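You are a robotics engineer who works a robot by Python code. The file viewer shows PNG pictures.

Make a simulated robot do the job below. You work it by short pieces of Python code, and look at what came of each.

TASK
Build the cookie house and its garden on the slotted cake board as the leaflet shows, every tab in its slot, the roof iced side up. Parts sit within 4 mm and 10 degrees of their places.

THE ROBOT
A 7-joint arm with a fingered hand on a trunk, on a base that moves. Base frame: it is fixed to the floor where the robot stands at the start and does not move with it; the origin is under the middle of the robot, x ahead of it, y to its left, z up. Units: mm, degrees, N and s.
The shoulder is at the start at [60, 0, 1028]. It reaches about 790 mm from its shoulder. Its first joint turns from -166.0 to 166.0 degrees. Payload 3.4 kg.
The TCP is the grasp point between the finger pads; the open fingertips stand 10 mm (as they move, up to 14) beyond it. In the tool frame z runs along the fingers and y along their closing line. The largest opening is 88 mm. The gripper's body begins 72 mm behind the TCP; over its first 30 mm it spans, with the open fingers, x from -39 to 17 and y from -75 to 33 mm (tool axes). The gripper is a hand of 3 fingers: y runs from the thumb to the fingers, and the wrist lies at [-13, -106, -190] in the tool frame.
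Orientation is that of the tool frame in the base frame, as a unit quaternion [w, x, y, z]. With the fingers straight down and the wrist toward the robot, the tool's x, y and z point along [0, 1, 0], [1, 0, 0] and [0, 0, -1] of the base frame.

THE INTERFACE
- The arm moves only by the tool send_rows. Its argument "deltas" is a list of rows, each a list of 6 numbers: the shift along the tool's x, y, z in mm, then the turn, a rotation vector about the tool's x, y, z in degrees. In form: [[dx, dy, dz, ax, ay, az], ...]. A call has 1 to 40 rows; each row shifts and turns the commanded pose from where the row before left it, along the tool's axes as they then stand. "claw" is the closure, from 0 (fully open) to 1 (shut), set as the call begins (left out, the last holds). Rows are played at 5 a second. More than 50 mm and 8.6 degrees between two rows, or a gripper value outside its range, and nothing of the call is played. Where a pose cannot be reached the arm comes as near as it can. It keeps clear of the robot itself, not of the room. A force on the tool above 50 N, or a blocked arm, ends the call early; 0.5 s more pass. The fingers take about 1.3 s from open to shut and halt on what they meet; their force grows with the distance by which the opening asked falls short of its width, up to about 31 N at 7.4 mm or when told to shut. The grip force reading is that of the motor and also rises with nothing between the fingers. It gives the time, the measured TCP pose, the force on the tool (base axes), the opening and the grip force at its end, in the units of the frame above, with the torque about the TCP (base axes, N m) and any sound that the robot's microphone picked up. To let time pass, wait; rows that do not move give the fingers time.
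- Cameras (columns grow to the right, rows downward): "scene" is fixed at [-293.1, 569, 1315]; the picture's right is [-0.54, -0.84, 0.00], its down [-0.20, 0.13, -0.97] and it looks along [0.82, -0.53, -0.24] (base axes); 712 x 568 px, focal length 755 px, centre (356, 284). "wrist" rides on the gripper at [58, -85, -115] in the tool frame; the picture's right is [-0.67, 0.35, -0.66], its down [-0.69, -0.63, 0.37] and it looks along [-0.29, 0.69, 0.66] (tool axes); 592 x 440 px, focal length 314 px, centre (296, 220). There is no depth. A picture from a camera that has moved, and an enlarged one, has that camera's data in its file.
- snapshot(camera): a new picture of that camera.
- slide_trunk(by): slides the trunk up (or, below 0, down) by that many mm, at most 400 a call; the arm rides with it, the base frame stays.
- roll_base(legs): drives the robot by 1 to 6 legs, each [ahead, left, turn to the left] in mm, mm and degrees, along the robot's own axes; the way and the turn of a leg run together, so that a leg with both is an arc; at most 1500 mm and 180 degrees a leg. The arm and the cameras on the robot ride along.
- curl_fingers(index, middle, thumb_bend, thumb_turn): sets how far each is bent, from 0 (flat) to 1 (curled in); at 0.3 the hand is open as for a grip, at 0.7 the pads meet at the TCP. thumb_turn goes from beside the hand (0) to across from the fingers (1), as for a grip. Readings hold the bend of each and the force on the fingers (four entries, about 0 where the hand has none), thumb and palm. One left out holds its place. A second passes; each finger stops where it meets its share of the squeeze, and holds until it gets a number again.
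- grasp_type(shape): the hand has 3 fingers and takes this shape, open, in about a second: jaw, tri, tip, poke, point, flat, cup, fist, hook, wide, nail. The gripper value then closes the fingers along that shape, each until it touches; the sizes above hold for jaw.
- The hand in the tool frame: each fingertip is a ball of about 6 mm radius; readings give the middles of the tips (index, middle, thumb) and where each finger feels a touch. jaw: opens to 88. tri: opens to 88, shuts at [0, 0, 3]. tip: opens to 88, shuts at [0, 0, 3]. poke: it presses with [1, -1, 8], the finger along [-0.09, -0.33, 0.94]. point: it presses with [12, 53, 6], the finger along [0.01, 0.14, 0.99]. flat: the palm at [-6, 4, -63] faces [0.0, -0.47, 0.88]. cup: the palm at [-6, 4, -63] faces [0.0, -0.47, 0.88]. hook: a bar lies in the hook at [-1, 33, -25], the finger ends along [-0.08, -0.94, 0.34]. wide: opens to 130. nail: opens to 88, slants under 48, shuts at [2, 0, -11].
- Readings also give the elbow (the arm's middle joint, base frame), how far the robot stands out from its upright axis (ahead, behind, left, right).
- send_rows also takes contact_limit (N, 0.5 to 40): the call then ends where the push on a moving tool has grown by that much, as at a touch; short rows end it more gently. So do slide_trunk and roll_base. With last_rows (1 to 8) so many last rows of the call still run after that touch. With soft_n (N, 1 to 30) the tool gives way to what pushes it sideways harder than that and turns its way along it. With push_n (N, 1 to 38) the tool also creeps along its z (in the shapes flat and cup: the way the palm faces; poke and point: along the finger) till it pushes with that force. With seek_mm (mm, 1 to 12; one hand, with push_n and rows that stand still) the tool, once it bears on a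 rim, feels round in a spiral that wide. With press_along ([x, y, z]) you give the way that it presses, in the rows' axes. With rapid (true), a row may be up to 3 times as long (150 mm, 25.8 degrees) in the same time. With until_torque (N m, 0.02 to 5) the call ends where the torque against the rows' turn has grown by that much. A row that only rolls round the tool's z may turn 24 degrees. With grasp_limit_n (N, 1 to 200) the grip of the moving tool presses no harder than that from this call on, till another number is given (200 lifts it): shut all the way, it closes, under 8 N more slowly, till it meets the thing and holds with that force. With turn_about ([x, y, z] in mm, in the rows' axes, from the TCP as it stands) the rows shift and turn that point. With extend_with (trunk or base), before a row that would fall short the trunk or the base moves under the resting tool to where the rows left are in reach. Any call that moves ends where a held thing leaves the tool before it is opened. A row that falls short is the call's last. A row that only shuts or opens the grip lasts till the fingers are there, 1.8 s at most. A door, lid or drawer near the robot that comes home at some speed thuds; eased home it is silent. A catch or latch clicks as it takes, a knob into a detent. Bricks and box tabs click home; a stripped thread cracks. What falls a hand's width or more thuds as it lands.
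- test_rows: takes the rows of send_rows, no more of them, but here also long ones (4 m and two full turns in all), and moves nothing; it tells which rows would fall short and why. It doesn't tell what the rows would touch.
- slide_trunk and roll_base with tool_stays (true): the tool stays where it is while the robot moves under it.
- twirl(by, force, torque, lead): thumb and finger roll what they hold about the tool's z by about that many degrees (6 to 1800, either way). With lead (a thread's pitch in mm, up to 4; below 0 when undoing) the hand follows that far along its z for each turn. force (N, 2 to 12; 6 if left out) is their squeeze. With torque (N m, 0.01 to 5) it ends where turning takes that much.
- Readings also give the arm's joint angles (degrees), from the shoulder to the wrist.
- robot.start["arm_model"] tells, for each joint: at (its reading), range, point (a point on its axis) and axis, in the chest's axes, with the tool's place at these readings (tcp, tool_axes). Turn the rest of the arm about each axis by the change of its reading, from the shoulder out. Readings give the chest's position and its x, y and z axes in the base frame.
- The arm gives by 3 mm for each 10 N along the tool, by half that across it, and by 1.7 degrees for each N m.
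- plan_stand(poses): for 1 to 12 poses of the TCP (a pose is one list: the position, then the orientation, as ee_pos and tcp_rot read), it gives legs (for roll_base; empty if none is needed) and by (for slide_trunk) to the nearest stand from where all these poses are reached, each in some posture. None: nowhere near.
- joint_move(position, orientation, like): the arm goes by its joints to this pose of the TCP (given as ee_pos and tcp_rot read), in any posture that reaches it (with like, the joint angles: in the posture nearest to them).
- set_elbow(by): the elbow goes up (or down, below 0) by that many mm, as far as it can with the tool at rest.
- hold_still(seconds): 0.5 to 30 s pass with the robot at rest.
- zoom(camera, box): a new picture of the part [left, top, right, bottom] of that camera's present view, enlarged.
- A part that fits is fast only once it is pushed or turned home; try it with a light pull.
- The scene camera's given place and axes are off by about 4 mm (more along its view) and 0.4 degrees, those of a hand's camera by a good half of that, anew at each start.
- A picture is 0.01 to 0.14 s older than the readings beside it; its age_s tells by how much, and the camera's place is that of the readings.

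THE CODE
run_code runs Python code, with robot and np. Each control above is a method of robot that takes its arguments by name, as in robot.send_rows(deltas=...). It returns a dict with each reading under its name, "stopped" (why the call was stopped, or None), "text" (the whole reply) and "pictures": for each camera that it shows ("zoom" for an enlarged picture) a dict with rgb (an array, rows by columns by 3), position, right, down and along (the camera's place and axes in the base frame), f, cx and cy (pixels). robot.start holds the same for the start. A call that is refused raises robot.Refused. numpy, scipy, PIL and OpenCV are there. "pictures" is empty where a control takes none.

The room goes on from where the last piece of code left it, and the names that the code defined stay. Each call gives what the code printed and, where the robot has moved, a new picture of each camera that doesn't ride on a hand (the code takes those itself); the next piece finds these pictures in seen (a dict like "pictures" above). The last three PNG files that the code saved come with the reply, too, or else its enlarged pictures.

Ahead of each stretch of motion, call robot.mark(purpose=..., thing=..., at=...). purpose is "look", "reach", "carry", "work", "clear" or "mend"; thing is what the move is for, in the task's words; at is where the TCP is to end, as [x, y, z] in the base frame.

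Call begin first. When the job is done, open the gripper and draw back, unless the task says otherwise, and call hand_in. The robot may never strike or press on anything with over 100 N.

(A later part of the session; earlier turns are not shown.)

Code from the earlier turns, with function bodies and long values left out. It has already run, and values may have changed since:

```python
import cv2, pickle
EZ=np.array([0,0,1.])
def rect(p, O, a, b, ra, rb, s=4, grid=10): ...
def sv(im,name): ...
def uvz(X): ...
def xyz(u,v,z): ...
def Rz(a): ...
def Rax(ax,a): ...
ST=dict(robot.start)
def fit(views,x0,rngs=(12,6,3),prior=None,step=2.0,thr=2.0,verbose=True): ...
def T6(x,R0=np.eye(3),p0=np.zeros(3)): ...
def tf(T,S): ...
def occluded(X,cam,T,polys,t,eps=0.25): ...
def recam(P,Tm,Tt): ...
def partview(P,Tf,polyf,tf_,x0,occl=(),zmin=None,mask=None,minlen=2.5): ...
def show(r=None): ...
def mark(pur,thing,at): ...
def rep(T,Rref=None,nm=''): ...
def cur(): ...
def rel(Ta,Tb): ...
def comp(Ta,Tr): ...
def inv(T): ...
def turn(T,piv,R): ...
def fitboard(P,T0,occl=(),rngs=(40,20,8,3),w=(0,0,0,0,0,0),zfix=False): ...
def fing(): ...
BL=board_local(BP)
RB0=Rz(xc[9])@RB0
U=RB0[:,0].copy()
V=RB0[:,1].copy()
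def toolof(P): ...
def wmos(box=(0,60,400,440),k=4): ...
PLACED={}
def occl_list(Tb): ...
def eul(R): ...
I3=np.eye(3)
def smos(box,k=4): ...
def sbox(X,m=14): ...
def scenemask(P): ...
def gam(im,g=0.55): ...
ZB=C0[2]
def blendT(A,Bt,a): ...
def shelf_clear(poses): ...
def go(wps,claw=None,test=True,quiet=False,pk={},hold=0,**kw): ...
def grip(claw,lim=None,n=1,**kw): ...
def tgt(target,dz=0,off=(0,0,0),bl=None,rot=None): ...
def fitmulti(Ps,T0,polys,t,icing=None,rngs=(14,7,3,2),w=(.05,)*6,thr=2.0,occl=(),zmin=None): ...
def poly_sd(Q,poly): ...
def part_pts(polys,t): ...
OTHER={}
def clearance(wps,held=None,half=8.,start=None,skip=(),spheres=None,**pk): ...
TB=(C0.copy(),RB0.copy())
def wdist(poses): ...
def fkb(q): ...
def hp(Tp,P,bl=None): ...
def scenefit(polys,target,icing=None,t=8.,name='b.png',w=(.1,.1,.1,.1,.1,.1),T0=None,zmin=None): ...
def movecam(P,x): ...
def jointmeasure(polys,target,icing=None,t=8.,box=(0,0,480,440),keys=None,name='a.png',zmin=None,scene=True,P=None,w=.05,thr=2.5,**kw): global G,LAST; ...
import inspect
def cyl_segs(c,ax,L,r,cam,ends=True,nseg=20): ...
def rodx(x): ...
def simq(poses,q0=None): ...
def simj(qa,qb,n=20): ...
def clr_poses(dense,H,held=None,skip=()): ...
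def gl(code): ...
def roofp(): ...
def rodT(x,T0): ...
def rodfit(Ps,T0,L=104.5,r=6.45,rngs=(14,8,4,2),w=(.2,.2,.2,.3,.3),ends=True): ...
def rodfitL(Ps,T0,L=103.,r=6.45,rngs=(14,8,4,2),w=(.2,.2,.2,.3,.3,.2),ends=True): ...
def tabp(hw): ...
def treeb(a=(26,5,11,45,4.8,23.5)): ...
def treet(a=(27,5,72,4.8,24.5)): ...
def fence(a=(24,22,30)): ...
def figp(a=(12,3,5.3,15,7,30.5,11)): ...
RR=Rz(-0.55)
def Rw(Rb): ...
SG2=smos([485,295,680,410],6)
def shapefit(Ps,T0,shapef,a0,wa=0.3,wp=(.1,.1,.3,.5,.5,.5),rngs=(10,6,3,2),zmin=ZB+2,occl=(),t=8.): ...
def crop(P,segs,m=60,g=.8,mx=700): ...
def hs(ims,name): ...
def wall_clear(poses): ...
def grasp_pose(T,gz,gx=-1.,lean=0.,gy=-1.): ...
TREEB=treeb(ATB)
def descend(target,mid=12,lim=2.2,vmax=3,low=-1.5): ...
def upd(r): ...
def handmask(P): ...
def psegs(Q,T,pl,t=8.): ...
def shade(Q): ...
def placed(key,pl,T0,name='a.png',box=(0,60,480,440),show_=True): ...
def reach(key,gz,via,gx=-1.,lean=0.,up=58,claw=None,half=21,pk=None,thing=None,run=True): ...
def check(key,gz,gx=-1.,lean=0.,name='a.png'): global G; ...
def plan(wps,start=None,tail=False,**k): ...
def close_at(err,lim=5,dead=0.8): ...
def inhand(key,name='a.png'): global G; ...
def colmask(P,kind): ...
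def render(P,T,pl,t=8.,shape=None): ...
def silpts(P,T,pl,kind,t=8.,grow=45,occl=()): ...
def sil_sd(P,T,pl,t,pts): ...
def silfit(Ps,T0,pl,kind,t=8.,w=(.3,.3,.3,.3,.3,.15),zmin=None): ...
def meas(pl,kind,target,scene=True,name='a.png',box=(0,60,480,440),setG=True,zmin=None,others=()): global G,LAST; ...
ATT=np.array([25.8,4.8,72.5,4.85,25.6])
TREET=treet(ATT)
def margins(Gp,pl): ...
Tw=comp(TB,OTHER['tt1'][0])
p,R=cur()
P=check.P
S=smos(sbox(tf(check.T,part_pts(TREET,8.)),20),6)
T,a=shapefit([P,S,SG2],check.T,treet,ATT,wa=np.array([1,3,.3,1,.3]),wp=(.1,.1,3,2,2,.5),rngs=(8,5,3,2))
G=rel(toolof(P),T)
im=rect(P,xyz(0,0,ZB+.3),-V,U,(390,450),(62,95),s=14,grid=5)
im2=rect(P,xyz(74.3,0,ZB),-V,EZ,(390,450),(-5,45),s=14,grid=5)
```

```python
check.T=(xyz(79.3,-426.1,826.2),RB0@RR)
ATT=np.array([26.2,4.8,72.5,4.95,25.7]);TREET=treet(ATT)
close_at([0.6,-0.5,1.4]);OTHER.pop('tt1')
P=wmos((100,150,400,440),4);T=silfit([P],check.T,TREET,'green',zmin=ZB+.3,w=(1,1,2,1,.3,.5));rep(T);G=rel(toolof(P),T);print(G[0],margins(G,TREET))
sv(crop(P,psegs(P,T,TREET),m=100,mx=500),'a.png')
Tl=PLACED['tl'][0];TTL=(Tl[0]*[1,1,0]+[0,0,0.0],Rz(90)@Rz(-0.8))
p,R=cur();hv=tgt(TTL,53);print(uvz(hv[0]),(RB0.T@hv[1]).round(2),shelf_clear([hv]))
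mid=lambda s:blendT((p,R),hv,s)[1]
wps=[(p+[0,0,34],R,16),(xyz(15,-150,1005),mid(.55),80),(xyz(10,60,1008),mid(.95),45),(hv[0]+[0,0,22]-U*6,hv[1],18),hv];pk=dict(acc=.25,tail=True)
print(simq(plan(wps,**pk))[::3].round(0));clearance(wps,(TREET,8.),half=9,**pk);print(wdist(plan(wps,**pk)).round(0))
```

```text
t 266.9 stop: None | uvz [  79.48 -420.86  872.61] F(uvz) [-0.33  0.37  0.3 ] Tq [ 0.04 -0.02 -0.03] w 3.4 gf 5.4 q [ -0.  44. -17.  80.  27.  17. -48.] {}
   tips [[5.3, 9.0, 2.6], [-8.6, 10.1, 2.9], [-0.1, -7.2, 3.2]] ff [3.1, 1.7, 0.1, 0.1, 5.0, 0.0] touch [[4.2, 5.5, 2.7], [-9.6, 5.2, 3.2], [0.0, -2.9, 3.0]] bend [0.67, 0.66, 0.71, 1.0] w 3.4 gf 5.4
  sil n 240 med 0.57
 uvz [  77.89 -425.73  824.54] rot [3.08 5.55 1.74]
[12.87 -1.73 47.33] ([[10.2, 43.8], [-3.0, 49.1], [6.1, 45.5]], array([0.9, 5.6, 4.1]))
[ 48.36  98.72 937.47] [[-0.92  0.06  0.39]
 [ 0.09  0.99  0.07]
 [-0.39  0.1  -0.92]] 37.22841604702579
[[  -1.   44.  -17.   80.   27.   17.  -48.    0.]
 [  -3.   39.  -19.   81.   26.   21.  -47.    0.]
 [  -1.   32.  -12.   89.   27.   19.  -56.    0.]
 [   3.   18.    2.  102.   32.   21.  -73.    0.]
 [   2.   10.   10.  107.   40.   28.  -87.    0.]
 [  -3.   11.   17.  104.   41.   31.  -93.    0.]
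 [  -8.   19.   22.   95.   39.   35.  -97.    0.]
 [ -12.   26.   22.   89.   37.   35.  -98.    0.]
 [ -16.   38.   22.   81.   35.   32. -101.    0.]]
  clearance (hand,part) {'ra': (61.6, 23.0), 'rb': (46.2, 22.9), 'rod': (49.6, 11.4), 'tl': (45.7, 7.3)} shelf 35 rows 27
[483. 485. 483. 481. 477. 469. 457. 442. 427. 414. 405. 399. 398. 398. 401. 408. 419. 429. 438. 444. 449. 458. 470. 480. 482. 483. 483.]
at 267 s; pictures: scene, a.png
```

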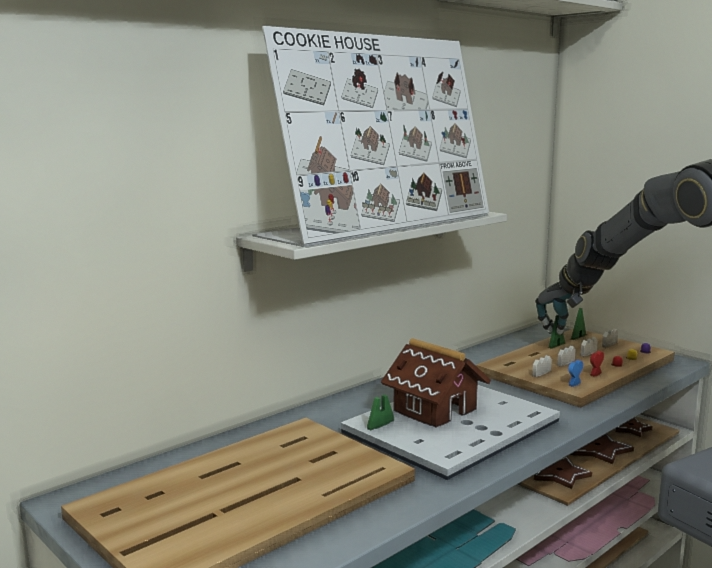

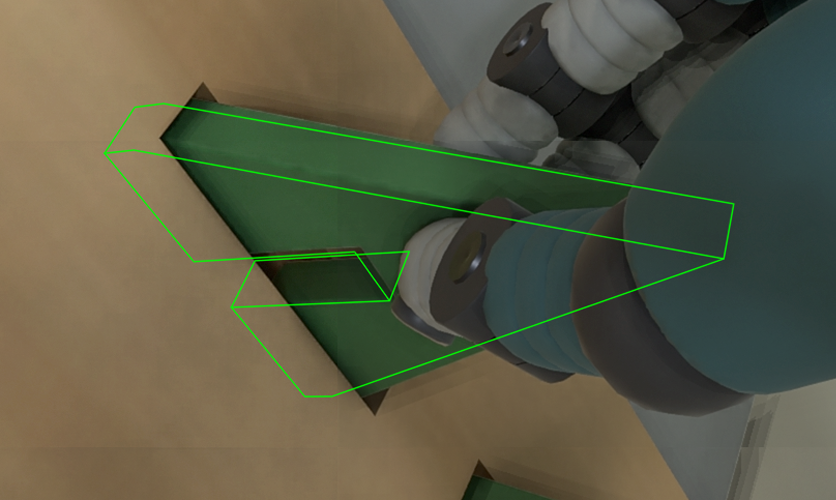

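```python
T=fitmulti([P],turn(check.T,check.T[0],Rax(V,1.8)),TREET,8.,rngs=(10,6,3,2),w=(1.5,1.5,3,3,.3,.5),zmin=ZB+2);rep(T);G=rel(toolof(P),T);print(G[0],margins(G,TREET))
p,R=cur();hv=tgt(TTL,54);print(uvz(hv[0]),(RB0.T@hv[1]).round(2),shelf_clear([hv]))
wps=[(p+[0,0,34],R,16),(xyz(15,-150,1008),mid(.55),80),(xyz(10,65,1012),mid(.95),45),(hv[0]+[0,0,24]-U*6,hv[1],18),hv];pk=dict(acc=.25,tail=True)
c=clearance(wps,(TREET,8.),half=9,**pk);assert c>6
mark('carry','tree top',tgt(TTL,7)[0]);go(wps,pk=pk);fing()
P=wmos((0,60,480,440));T0=comp(toolof(P),G);S=smos([350,340,425,440],6)
hs([crop(P,np.concatenate([psegs(P,T0,TREET),psegs(P,comp(TB,Tl),TREEB)]),m=150,mx=800),crop(S,np.concatenate([psegs(S,T0,TREET),psegs(S,comp(TB,Tl),TREEB)]),mx=800)],'a.png')
```

```text
fit n,med|r|,inl: [(94, 0.17, 90)]
 uvz [  79.02 -426.52  826.3 ] rot [-0.03  2.5  -1.61]
[11.54 -0.59 45.95] ([[8.7, 42.3], [-4.8, 47.0], [4.0, 44.3]], array([2.7, 4.7, 6.4]))
[ 50.27  99.93 937.05] [[-0.94  0.    0.34]
 [ 0.02  1.    0.04]
 [-0.34  0.05 -0.94]] 23.406398189565465
  clearance (hand,part) {'rod': (52.9, 16.3), 'tl': (44.9, 8.3)} shelf 21 rows 27
t 272.7 stop: None | uvz [ 47.96 102.21 938.2 ] F(uvz) [0.63 0.08 0.3 ] Tq [0.   0.02 0.02] w 3.3 gf 4.5 q [-18.  42.  20.  72.  29.  40. -96.] {}
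   rows 27 err [-2.32  2.28  1.15] [0.01 0.18 0.05] shelf 21
   tips [[5.3, 9.0, 2.6], [-9.2, 8.2, 2.3], [0.3, -7.6, 2.6]] ff [3.2, 2.5, 0.0, 0.1, 5.8, 0.1] touch [[5.0, 5.2, 3.1], [-9.1, 4.9, 2.7], [0.7, -2.6, 3.0]] bend [0.68, 0.67, 0.7, 1.0] w 3.3 gf 4.5
at 273 s; pictures: scene, a.png
```

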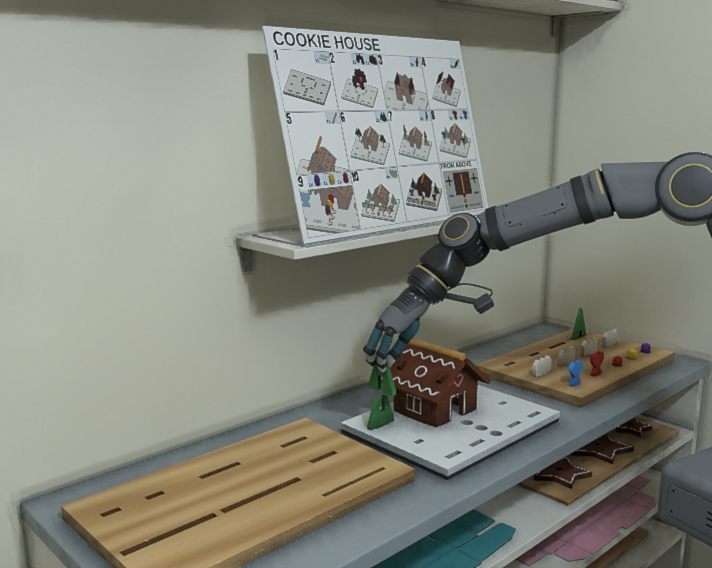

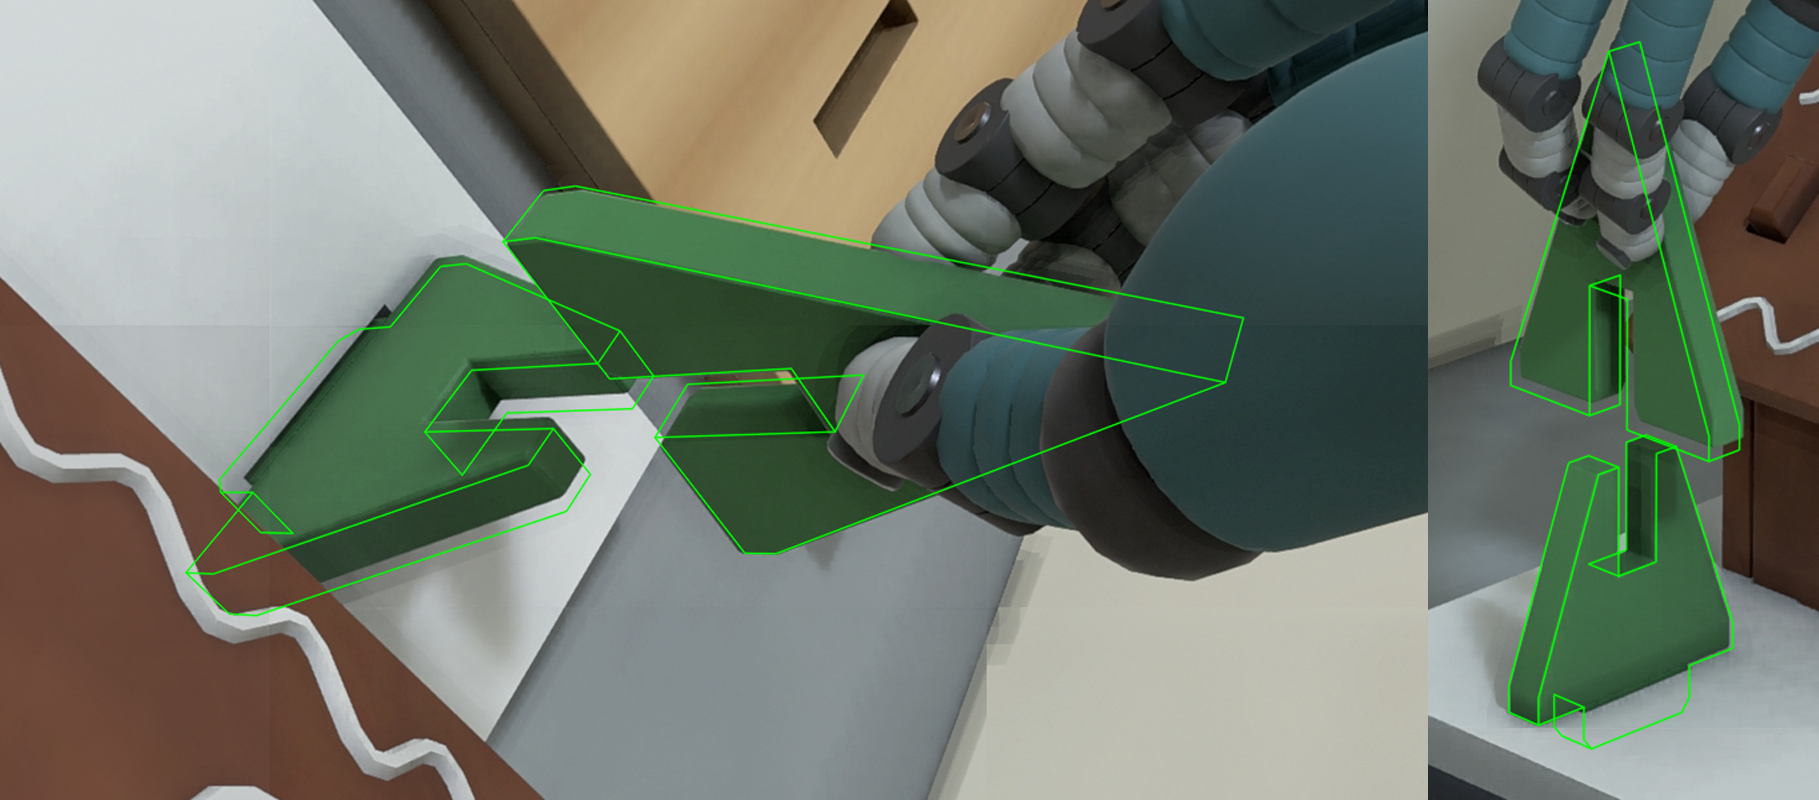

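```python
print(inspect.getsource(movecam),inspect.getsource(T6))
def treefit(key,scene=True,shape=False,name='a.png',rngs=((16,10),(6,4),(3,2)),setG=True,P=None,S=None,wt=(.3,.3,.3,.3,.3,.3)):
    global G,LAST
    P=P or wmos((0,60,480,440));Tt=toolof(P);Tb0=comp(TB,PLACED[key][0]);Tt0=comp(Tt,G)
    Tbd=fitboard(P,TB,occl=[(Tt0,TREET,8.)]+occl_list(TB),rngs=(16,8,3),w=(.2,.2,.2,3,3,3));P0=recam(P,Tbd,TB);P0['tool']=comp(TB,rel(Tbd,Tt));Tt0=comp(P0['tool'],G)
    if scene and S is None: S=smos(sbox(np.r_[tf(Tt0,part_pts(TREET,8.)),tf(Tb0,part_pts(TREEB,8.))],20),6);S['mask']=scenemask(S)
    Pf=lambda x:movecam(P0,x[:6]);Ft=lambda x:T6(x[6:12],Tt0[1],Tt0[0]);Fb=lambda x:T6(x[12:18],Tb0[1],Tb0[0]);pt=lambda x:treet(ATT+x[18:]) if shape else TREET
    x=np.zeros(23 if shape else 18);oc=[(comp(TB,a),b,c) for k,(a,b,c) in PLACED.items() if k!=key]
    for rg in rngs:
        top=[(Ft(x),pt(x),8.)];bot=[(Fb(x),TREEB,8.)];Pc=Pf(x)
        def vis(X,Pq):
            ok=np.ones(len(X),bool)
            for o in top+bot+oc:
                for d in ([0,0,0],[1.5,0,0],[-1.5,0,0],[0,1.5,0],[0,-1.5,0]): ok&=~occluded(X+d,Pq['position'],*o)
            return ok
        SB=tf(TB,BL);vs=[dict(P=Pf,segs=lambda x:SB,pol=1,vis=vis,mask=P['mask'])]
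        for Q,Qf in [(Pc,Pf)]+([(S,S)] if scene else []):
            v=partview(Q,Ft,pt,lambda x:8.,x,occl=oc+bot,zmin=ZB+1.5,mask=Q['mask']);v['P']=Qf;vs.append(v)
            v=partview(Q,Fb,lambda x:TREEB,lambda x:8.,x,occl=oc+top,zmin=ZB+1.5,mask=Q['mask']);v['P']=Qf;vs.append(v)
        x=fit(vs,x,rg,thr=2.0,step=1.0,prior=lambda x:np.r_[x[:3]*.5,x[3:6]*5,x[6:12]*np.array(wt),x[12:18]*np.array([1.5,1.5,4,2,.5,1]),x[18:]*.7],verbose=rg is rngs[-1])
    Tt_,Tb_=Ft(x),Fb(x);Pc=Pf(x);Tv=Pc['tool'];rl=rel(Tb_,Tt_);G2=rel(Tv,Tt_)
    print('  bottom',rel(TB,Tb_)[0],eul(rel(TB,Tb_)[1]),' G',G2[0],'dG',G2[0]-G[0],eul(G[1].T@G2[1]))
    print('  top base in bottom',rl[0],'slit roof',tf(rl,np.array([[0,0,25.7]]))[0],'rot',eul(rl[1]@Rz(90).T),'sd',fit.sd[6:12]);
    if shape: print('  shape',ATT+x[18:])
    pr=ST.get('prior')
    if pr is not None: print('  true-cmd',RB0.T@(Tv[0]-pr[0]))
    if setG: G=G2;ST['est']=Tv;PLACED[key]=(rel(TB,Tb_),TREEB,8.)
    LAST=dict(P=P,S=S,Pc=Pc,rl=rl,Tv=Tv,x=x,T=Tt_)
    if name:
        def vsegs(v,Q):
            Sg=v['segs'](x);out=[]
            for a,b in Sg:
                n=max(1,int(np.linalg.norm(b-a)/1.5));t=np.linspace(0,1,n+1);X=a+(b-a)*t[:,None];ok=v['vis']((X[1:]+X[:-1])/2,Q);out+=[(X[i],X[i+1]) for i in range(n) if ok[i]]
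            return np.array(out).reshape(-1,2,3)
        hs([crop(Pc,np.concatenate([vsegs(v,Pc) for v in vs[1:3]]),m=40,mx=560)]+([crop(S,np.concatenate([vsegs(v,S) for v in vs[3:]]),m=30,mx=560)] if scene else []),name)
    return LAST
G0_=G;m=treefit('tl',shape=True,setG=False)
m2=treefit('tl',scene=False,shape=False,setG=False,P=m['P'],name=None)
```

```text
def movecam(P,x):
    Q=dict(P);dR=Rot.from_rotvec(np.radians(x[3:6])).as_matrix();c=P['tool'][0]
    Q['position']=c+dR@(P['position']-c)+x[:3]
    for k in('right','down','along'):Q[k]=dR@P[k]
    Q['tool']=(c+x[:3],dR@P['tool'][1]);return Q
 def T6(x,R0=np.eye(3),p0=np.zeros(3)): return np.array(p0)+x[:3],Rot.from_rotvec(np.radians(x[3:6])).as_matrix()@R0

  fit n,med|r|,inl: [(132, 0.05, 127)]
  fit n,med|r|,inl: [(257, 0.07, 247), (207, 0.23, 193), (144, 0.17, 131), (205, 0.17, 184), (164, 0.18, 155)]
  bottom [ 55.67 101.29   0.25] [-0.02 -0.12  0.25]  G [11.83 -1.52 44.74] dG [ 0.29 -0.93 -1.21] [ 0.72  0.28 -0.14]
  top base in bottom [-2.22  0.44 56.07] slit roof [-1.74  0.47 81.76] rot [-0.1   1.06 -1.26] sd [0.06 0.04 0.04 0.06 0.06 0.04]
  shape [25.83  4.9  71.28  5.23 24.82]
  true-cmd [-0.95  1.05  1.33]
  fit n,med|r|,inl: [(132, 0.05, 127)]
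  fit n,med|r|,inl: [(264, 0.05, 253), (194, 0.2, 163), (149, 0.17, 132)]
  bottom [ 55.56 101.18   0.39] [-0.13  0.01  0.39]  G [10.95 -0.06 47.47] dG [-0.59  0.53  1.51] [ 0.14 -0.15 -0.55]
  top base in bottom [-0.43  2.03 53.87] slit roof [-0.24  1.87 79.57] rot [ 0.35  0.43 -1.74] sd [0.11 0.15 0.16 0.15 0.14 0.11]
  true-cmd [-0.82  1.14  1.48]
at 273 s; pictures: a.png
```

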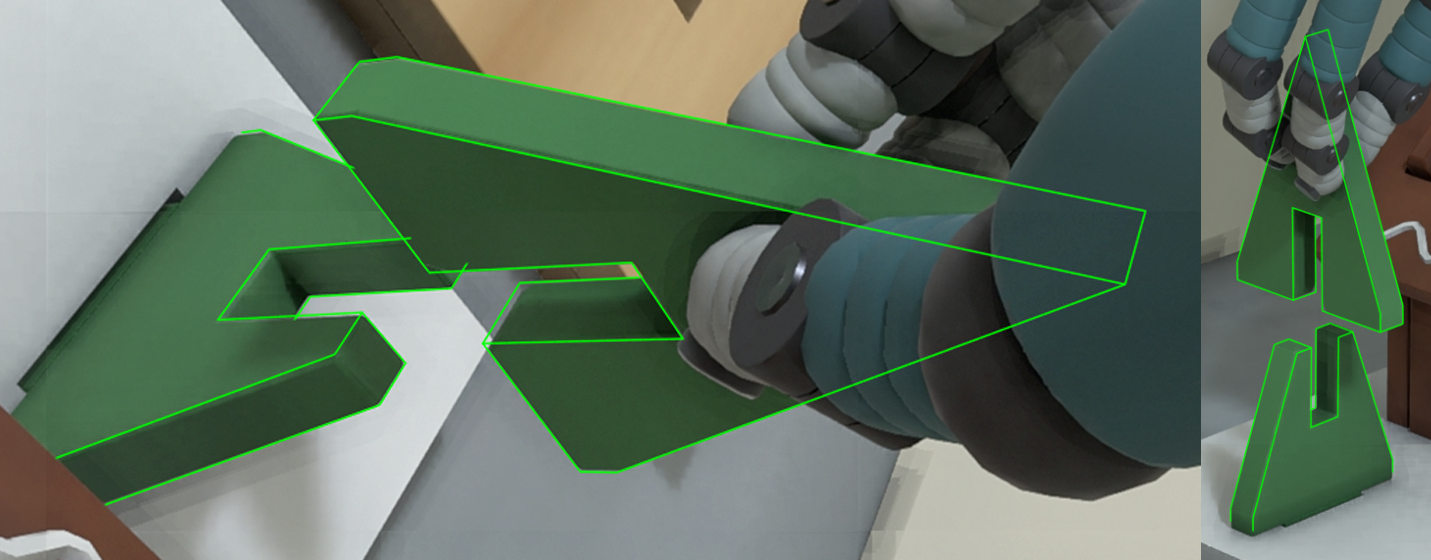

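```python
ATT=np.array([25.8,4.9,71.3,5.15,24.8]);TREET=treet(ATT);OTHER['tt2']=(OTHER['tt2'][0],TREET,8.)
Pm,Sm=m['P'],m['S']
m2=treefit('tl',scene=False,setG=False,P=Pm,name=None)
m=treefit('tl',P=Pm,S=Sm,name=None)
sv(np.hstack([cv2.resize(gam(Sm['rgb'].astype(float),.7),None,fx=2,fy=2,interpolation=cv2.INTER_CUBIC)]),'a.png')
```

```text
fit n,med|r|,inl: [(133, 0.05, 128)]
  fit n,med|r|,inl: [(270, 0.05, 258), (204, 0.21, 182), (150, 0.17, 134)]
  bottom [ 55.56 101.19   0.39] [-0.15 -0.    0.38]  G [11.63 -1.28 45.15] dG [ 0.09 -0.69 -0.81] [ 0.53  0.2  -0.33]
  top base in bottom [-1.85  0.73 55.75] slit roof [-1.48  0.71 81.45] rot [ 0.01  0.83 -1.52] sd [0.12 0.15 0.17 0.13 0.12 0.1 ]
  true-cmd [-0.83  1.17  1.46]
  fit n,med|r|,inl: [(133, 0.05, 128)]
  fit n,med|r|,inl: [(265, 0.07, 253), (206, 0.23, 183), (144, 0.16, 130), (203, 0.2, 173), (169, 0.18, 159)]
  bottom [ 55.69 101.29   0.29] [-0.02 -0.17  0.27]  G [11.85 -1.51 44.72] dG [ 0.31 -0.93 -1.24] [ 0.71  0.24 -0.16]
  top base in bottom [-2.2   0.46 56.06] slit roof [-1.71  0.49 81.76] rot [-0.07  1.11 -1.29] sd [0.06 0.04 0.04 0.06 0.05 0.04]
  true-cmd [-0.92  1.07  1.35]
at 273 s; pictures: a.png
```

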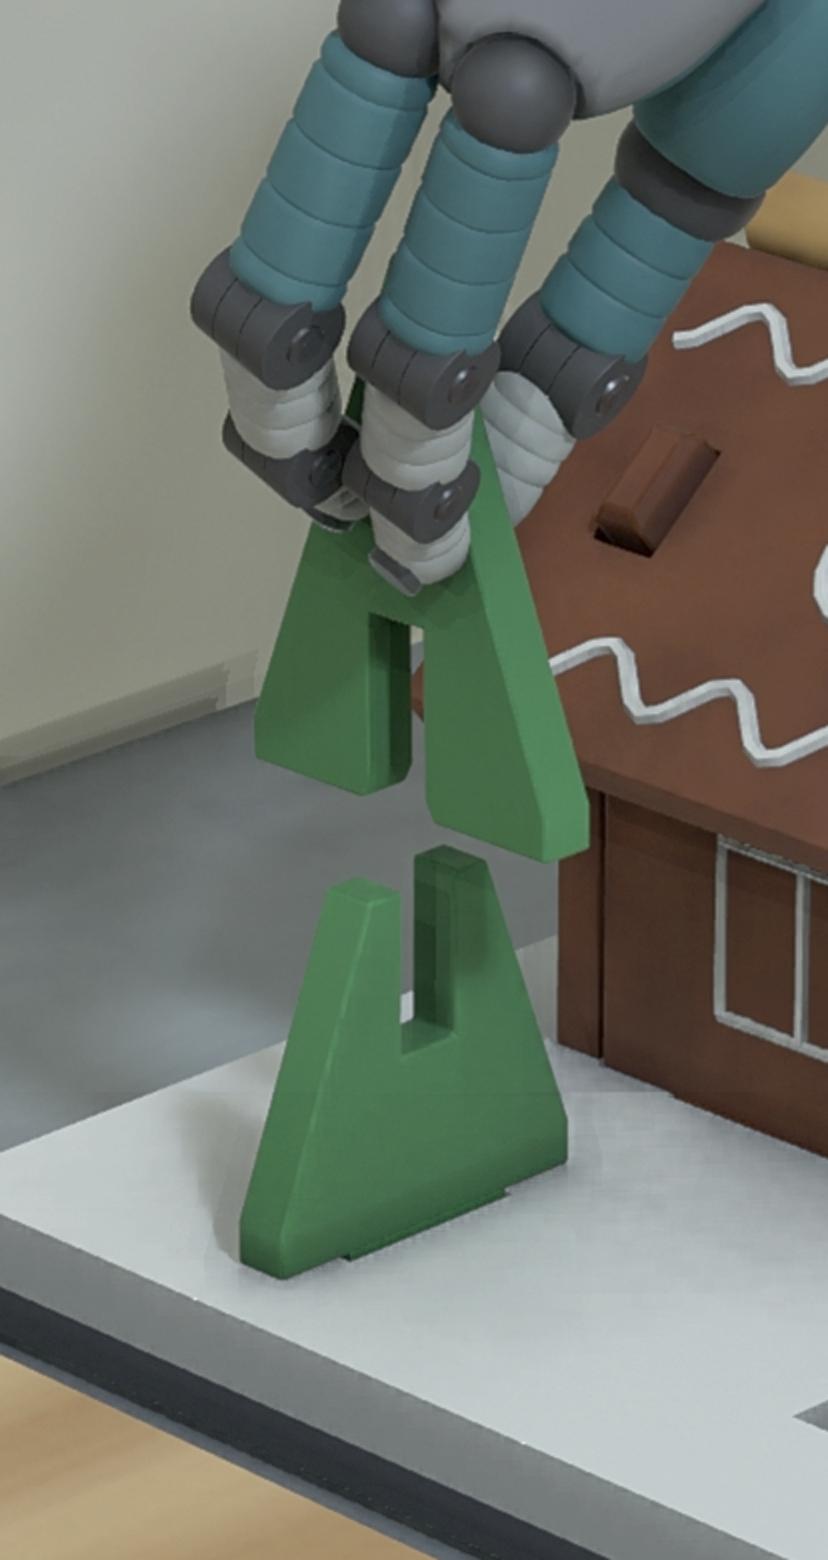

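```python
def treetgt(key):
    Tb=PLACED[key][0];return (Tb[0].copy(),Rz(eul(Tb[1])[2]*.7)@Rz(90))
TT=treetgt('tl')
r=go([tgt(TT,49,bl=2),tgt(TT,9.5)],pk=dict(vmax=3.5,wmax=1.5),contact_limit=2.0,quiet=True);show();fing()
m=treefit('tl',rngs=((10,6),(4,3),(2,2)))
```

```text
t 275.9 stop: stopped in row 14: the force on the tool changed by as much as was asked; the commanded pose now lies on the row's line, as far along as the tool got | uvz [ 51.37 100.23 903.77] F(uvz) [-0.33 -0.14  0.2 ] Tq [0.02 0.03 0.02] w 2.4 gf 5.0 q [ -16.   46.   23.   74.   30.   36. -101.] {}
   tips [[5.1, 8.3, 2.7], [-9.2, 8.2, 2.3], [0.3, -7.6, 2.6]] ff [3.3, 2.4, 0.0, 0.0, 5.9, 0.0] touch [[4.8, 4.9, 2.6], [-9.4, 4.4, 2.9], [-0.1, -3.1, 2.9]] bend [0.68, 0.68, 0.7, 1.0] w 2.4 gf 5.0
  fit n,med|r|,inl: [(96, 0.05, 91)]
  fit n,med|r|,inl: [(185, 0.07, 183), (178, 0.23, 144), (76, 0.52, 60), (170, 0.3, 152), (131, 0.14, 121)]
  bottom [ 55.4  101.36   0.3 ] [ 0.23  0.67 -0.22]  G [11.96 -1.36 44.7 ] dG [ 0.11  0.15 -0.02] [ 0.17 -0.39  0.12]
  top base in bottom [ 0.81 -0.73 21.18] slit roof [ 0.56 -0.88 46.88] rot [ 0.34 -0.56  0.17] sd [0.04 0.03 0.04 0.07 0.06 0.05]
at 276 s; pictures: scene, a.png
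```

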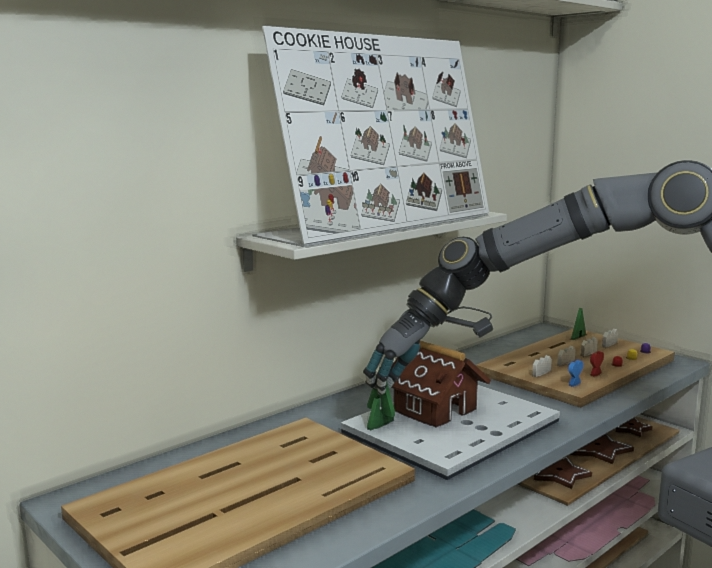

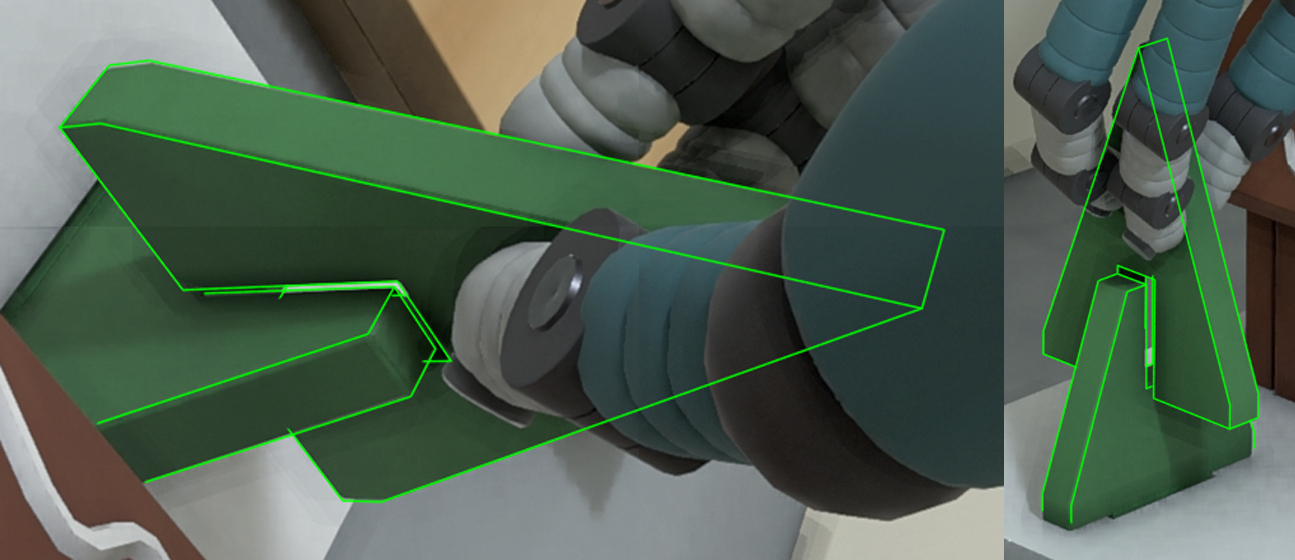

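```python
TT=treetgt('tl')
now=rel(TB,comp(cur(),G));z0=now[0][2]-TT[0][2]
r=go([tgt(TT,z0+0.2,off=(0.1,0.1,0),bl=.3),tgt(TT,9.5,off=(0.1,0.1,0))],pk=dict(vmax=2,wmax=1.),contact_limit=2.0,quiet=True);show();fing()
m=treefit('tl',rngs=((10,6),(4,3),(2,2)))
```

```text
t 277.3 stop: stopped in row 5: the force on the tool changed by as much as was asked; the commanded pose now lies on the row's line, as far along as the tool got | uvz [ 48.65 101.53 902.65] F(uvz) [-1.    0.61  1.4 ] Tq [ 0.    0.01 -0.01] w 2.4 gf 5.2 q [ -16.   45.   23.   75.   29.   35. -101.] {}
   tips [[5.1, 8.3, 2.7], [-9.2, 8.2, 2.3], [0.3, -7.6, 2.6]] ff [3.4, 2.6, 0.0, 0.0, 6.2, 0.2] touch [[4.4, 5.0, 3.3], [-8.6, 5.1, 2.7], [-0.1, -2.3, 3.2]] bend [0.68, 0.67, 0.7, 1.0] w 2.4 gf 5.2
  fit n,med|r|,inl: [(100, 0.07, 94)]
  fit n,med|r|,inl: [(176, 0.06, 172), (166, 0.15, 145), (67, 0.43, 56), (163, 0.35, 153), (120, 0.18, 109)]
  bottom [ 55.05 101.68   0.42] [ 0.3  -0.58 -0.24]  G [11.06 -2.43 44.67] dG [-0.9  -1.07 -0.02] [-1.06  1.53  0.18]
  top base in bottom [ 0.81 -1.49 20.98] slit roof [ 0.48 -0.74 46.67] rot [-1.68 -0.73  0.37] sd [0.04 0.03 0.04 0.07 0.06 0.05]
at 277 s; pictures: scene, a.png
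```

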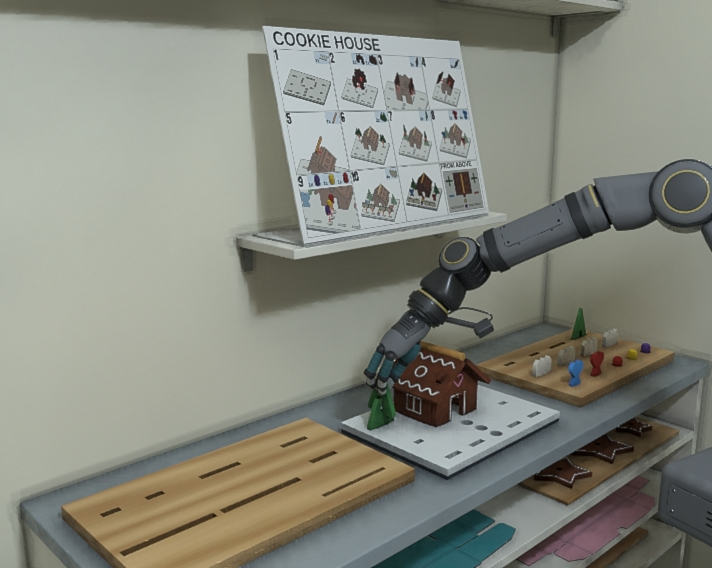

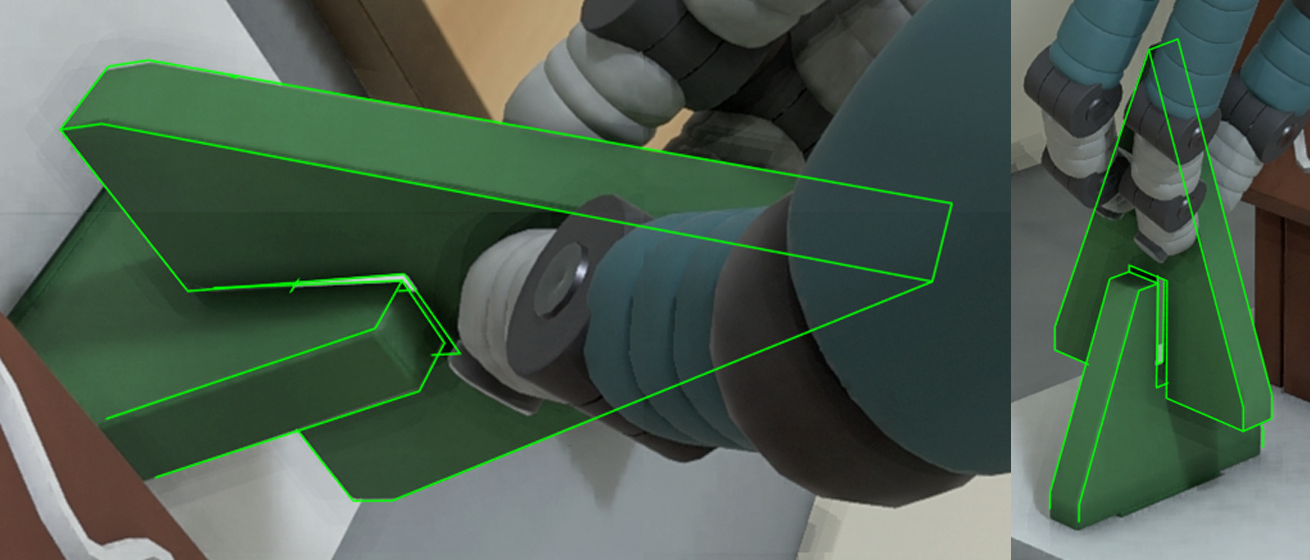

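```python
TT=(np.array([55.2,101.6,0.3]),Rz(90))
p,R=cur()
r=go([(p+[0,0,2.0],R,.5),tgt(TT,23.2)],pk=dict(vmax=2,wmax=1.),quiet=True);show();fing()
m=treefit('tl',rngs=((10,6),(4,3),(2,2)))
P=m['P'];z=robot.zoom(camera='wrist',box=[170,255,269,328])['pictures']['zoom'];sv(gam(z['rgb'].astype(float),.7),'b.png')
```

```text
t 278.8 stop: None | uvz [ 50.27 101.47 905.42] F(uvz) [ 0.08 -0.63  0.8 ] Tq [0.02 0.02 0.  ] w 2.4 gf 5.2 q [ -16.   46.   23.   73.   30.   37. -100.] {}
   tips [[5.1, 8.3, 2.7], [-9.2, 8.2, 2.3], [0.3, -7.6, 2.6]] ff [3.6, 2.3, 0.0, 0.0, 5.6, 0.0] touch [[4.9, 5.6, 2.6], [-8.9, 5.1, 2.2], [-0.4, -2.4, 2.7]] bend [0.68, 0.67, 0.7, 1.0] w 2.4 gf 5.2
  fit n,med|r|,inl: [(92, 0.05, 91)]
  fit n,med|r|,inl: [(189, 0.06, 186), (173, 0.26, 138), (93, 0.32, 76), (168, 0.23, 163), (109, 0.18, 94)]
  bottom [ 55.38 101.87   0.21] [-0.15  0.03  0.42]  G [11.76 -1.01 44.94] dG [0.7  1.42 0.26] [ 0.79 -1.99  0.08]
  top base in bottom [-0.05  1.97 23.23] slit roof [ 0.23  1.16 48.92] rot [ 1.81  0.63 -0.25] sd [0.04 0.04 0.04 0.08 0.07 0.05]
  true-cmd [0.62 1.12 0.33]
at 279 s; pictures: scene, a.png, b.png
```

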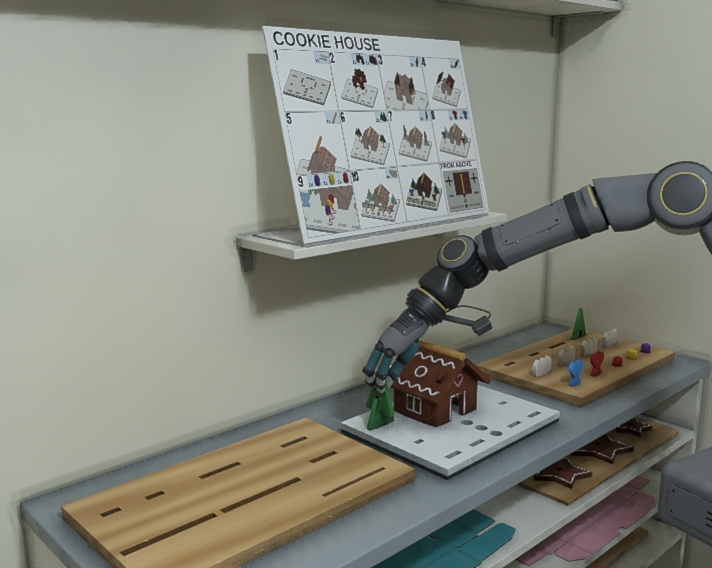

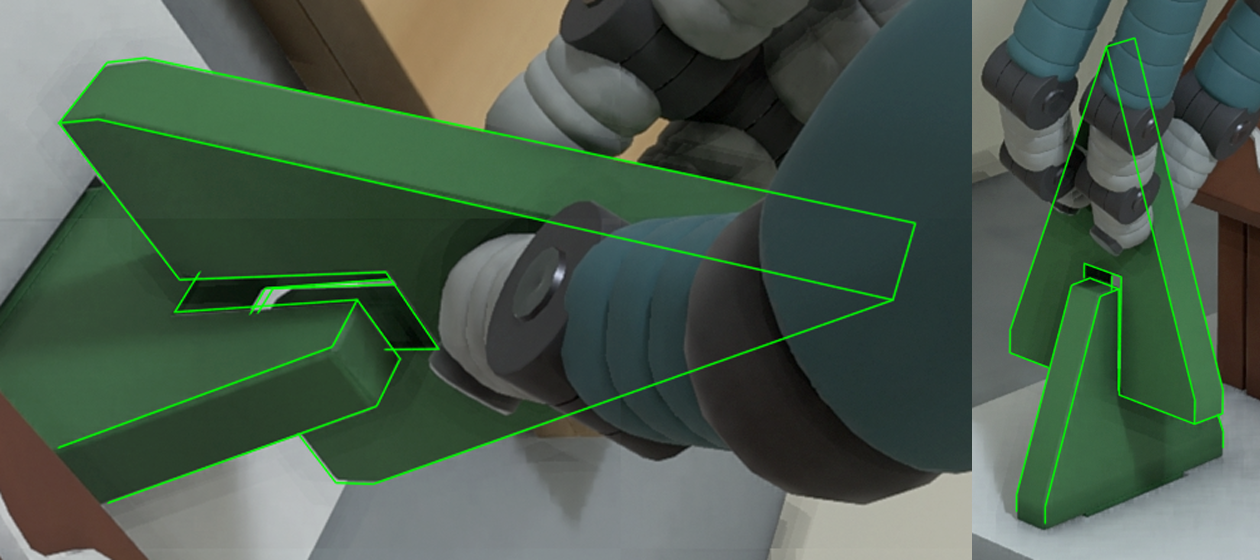

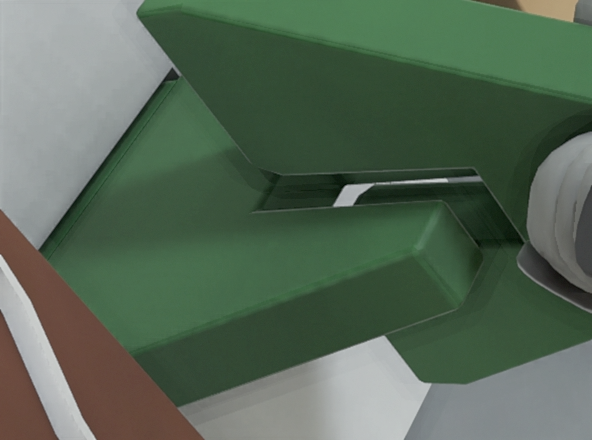

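```python
TT=treetgt('tl')
r=go([tgt(TT,22.8,bl=.3),tgt(TT,9.5)],pk=dict(vmax=2,wmax=.8),contact_limit=2.2,quiet=True);show();fing()
m=treefit('tl',rngs=((10,6),(4,3),(2,2)))
```

```text
t 281.6 stop: stopped in row 11: the force on the tool changed by as much as was asked; the commanded pose now lies on the row's line, as far along as the tool got | uvz [ 50.26  99.93 893.68] F(uvz) [ 0.27 -0.16  1.8 ] Tq [-0.02  0.    0.04] w 2.4 gf 4.4 q [ -17.   47.   22.   74.   29.   36. -101.] {}
   tips [[5.1, 8.3, 2.7], [-9.2, 8.2, 2.3], [0.3, -7.6, 2.6]] ff [3.4, 2.4, 0.0, 0.1, 6.2, 0.0] touch [[5.2, 5.5, 2.2], [-9.2, 5.3, 3.0], [0.6, -4.3, 4.0]] bend [0.68, 0.67, 0.7, 1.0] w 2.4 gf 4.4
  fit n,med|r|,inl: [(91, 0.07, 87)]
  fit n,med|r|,inl: [(179, 0.06, 177), (143, 0.16, 122), (71, 0.4, 54), (148, 0.21, 147), (100, 0.15, 97)]
  bottom [ 55.5  101.21   0.23] [-0.    0.76 -0.21]  G [11.7  -0.77 44.9 ] dG [-0.06  0.24 -0.03] [-0.09 -0.36  0.2 ]
  top base in bottom [-0.12 -0.38 11.55] slit roof [-0.35 -0.66 37.25] rot [ 0.62 -0.52  0.6 ] sd [0.04 0.04 0.04 0.08 0.06 0.06]
at 282 s; pictures: scene, a.png
```

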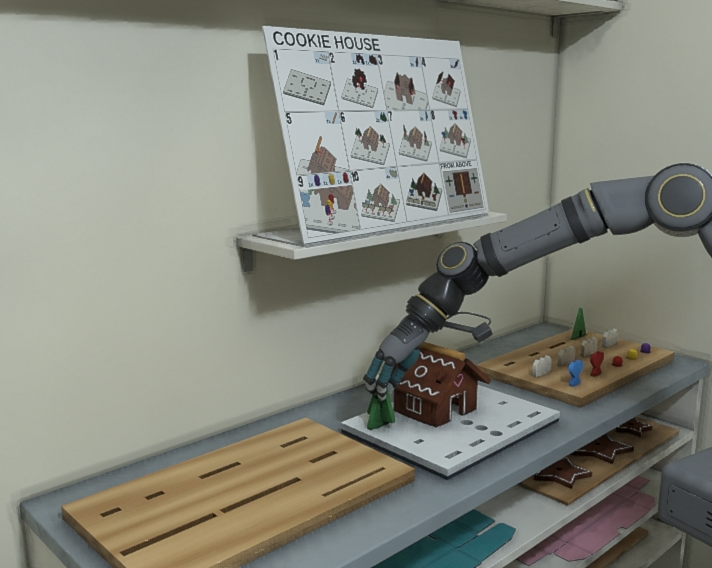

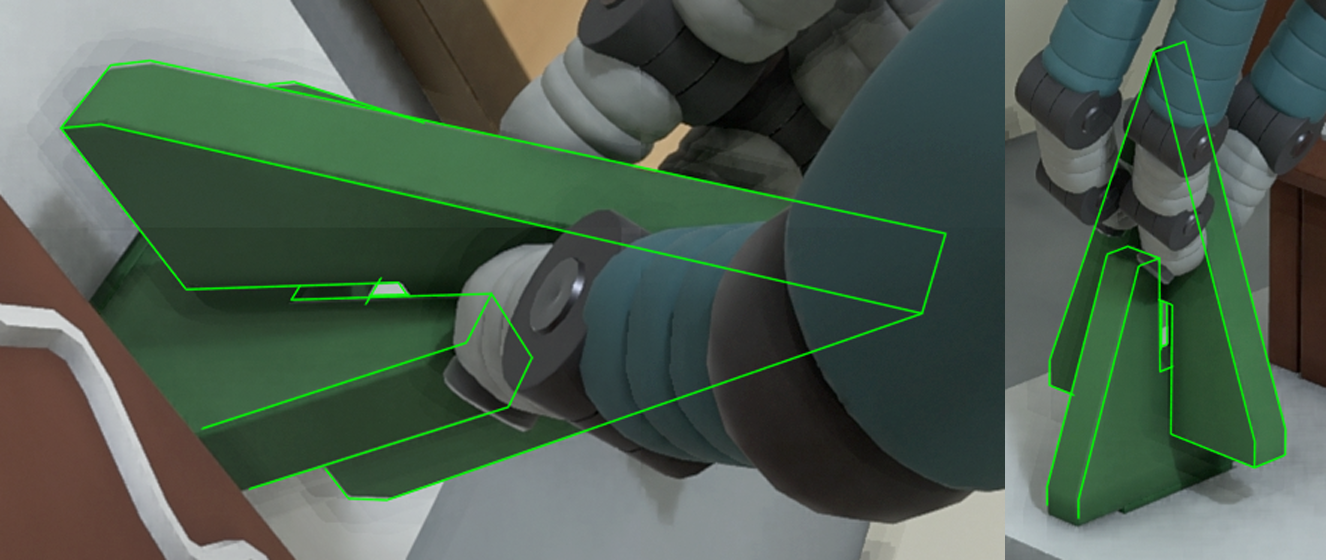

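```python
p,R=cur();mark('clear','tree top',p+[0,0,45])
d=R.T@np.array([0,0,1.0]);upd(robot.send_rows(deltas=[[*d,0,0,0]]));ST['prior']=None
grip(0.65)
TT=treetgt('tl');G=rel(cur(),comp(TB,TT))
m=treefit('tl',rngs=((16,10),(6,4),(3,2)))
```

```text
t 283.4 stop: None | uvz [ 49.81 100.09 893.94] F(uvz) [ 0.   0.  -0.4] Tq [-0.02 -0.03 -0.02] w 28.9 gf 0.0 q [ -17.   46.   22.   74.   29.   36. -101.] {}
   tips [[5.9, 21.6, 3.5], [-8.2, 22.0, 2.2], [0.0, -21.9, 3.0]] ff [0.0, 0.0, 0.1, 0.0, 0.0, 0.0] touch None bend [0.56, 0.56, 0.58, 1.0] w 28.9 gf 0.0
  fit n,med|r|,inl: [(90, 0.07, 83)]
  fit n,med|r|,inl: [(173, 0.07, 161), (173, 0.33, 144), (68, 0.27, 60), (168, 0.1, 164), (129, 0.11, 128)]
  bottom [ 55.92 101.07   0.59] [-0.34 -0.1   0.75]  G [15.51 -0.6  55.87] dG [ 0.92  0.64 -0.31] [0.2  0.23 1.09]
  top base in bottom [-0.63  0.61 -0.19] slit roof [-0.58  0.46 25.51] rot [ 0.32  0.11 -0.07] sd [0.04 0.04 0.05 0.06 0.05 0.07]
at 283 s; pictures: scene, a.png
```

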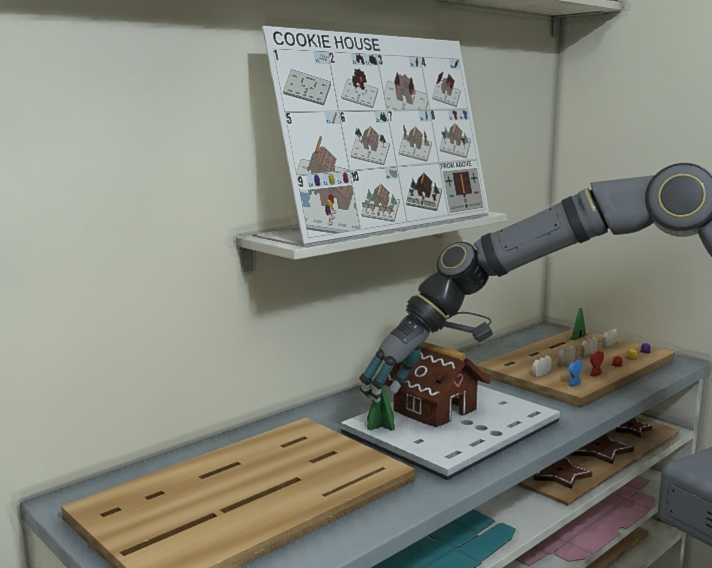

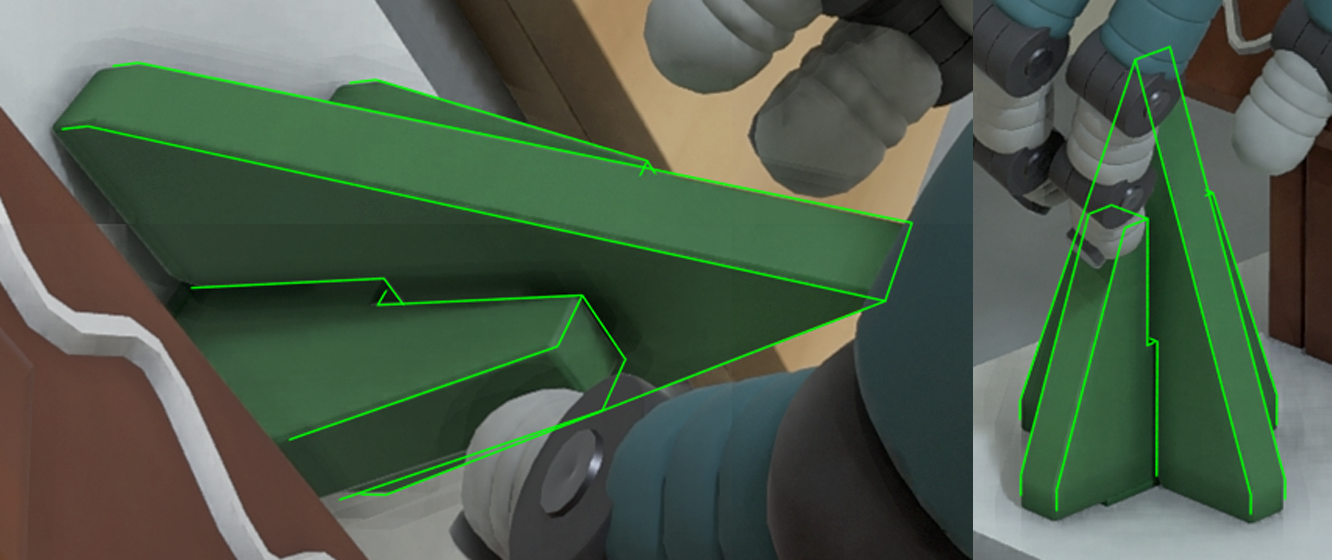

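```python
PLACED['ttl']=(rel(TB,m['T']),TREET,8.)
OTHER['tt2']=((np.array([78.4,-505.8,-9.4]),RR),TREET,8.)
p,R=cur();pk=dict(acc=.22,tail=True)
via=lambda g:[(p-R[:,2]*40+V*1,R,18),(xyz(12,55,975),blendT((p,R),g,.15)[1],40),(xyz(20,-120,975),blendT((p,R),g,.5)[1],90)]
wps=reach('tt2',48,via,gx=-3.6,lean=-20,up=42,run=False,pk=pk);print(simq(plan(wps))[::3].round(0))
reach('tt2',48,via,gx=-3.6,lean=-20,up=42,pk=pk,thing='tree top');print(margins(G,TREET))
P=check.P
im=rect(P,xyz(0,0,ZB+.3),-V,U,(470,530),(62,95),s=12,grid=5);im2=rect(P,xyz(74.4,0,ZB),-V,EZ,(470,530),(-5,25),s=12,grid=5)
sv(gam(np.vstack([im,im2]).astype(float),.6),'b.png')
```

```text
clearance (hand,part) {'wl': (20.9, 99.0), 'rb': (8.7, 99.0), 'rod': (17.7, 99.0), 'tl': (8.1, 99.0), 'ttl': (8.4, 99.0), 'tt2': (9.5, 99.0)} shelf 29 rows 31
  wall 72 wd 399.0 522.0
[[ -16.   45.   23.   75.   29.   35. -101.    0.]
 [ -16.   37.   22.   81.   30.   36.  -97.    0.]
 [ -13.   24.   20.   94.   33.   32.  -90.    0.]
 [ -10.   17.   15.  102.   33.   27.  -83.    0.]
 [  -4.   13.    8.  107.   33.   23.  -77.    0.]
 [   1.   19.    0.  102.   33.   22.  -74.    0.]
 [   6.   31.   -7.   88.   32.   23.  -68.    0.]
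 [   9.   44.  -15.   70.   31.   28.  -59.    0.]
 [  11.   50.  -16.   64.   31.   28.  -57.    0.]]
  clearance (hand,part) {'wl': (20.9, 99.0), 'rb': (8.7, 99.0), 'rod': (17.7, 99.0), 'tl': (8.1, 99.0), 'ttl': (8.4, 99.0), 'tt2': (9.5, 99.0)} shelf 29 rows 31
  wall 72 wd 399.0 522.0
t 290.0 stop: None | uvz [  83.2  -503.12  879.59] F(uvz) [ 0.47  0.82 -0.7 ] Tq [ 0.01 -0.01  0.  ] w 28.9 gf 0.0 q [ 11.  53. -14.  63.  30.  26. -57.] {}
   rows 31 err [ 3.76 -0.69  6.27] [-0.45  0.16  0.33] shelf 29
  score 71 sd [0.4  0.44 0.51 0.27 0.26 0.48]
 uvz [  78.41 -505.85  826.19] rot [-0.   -0.   -0.16]
  G [15.46 -5.49 51.11] to go [-4.62  0.04 -6.51] [ 0.46 -0.04  0.12]
([[7.2, 48.3], [-6.3, 53.1], [2.6, 50.7]], array([1.6, 0.7, 5. ]))
at 290 s; pictures: scene, a.png, b.png
```

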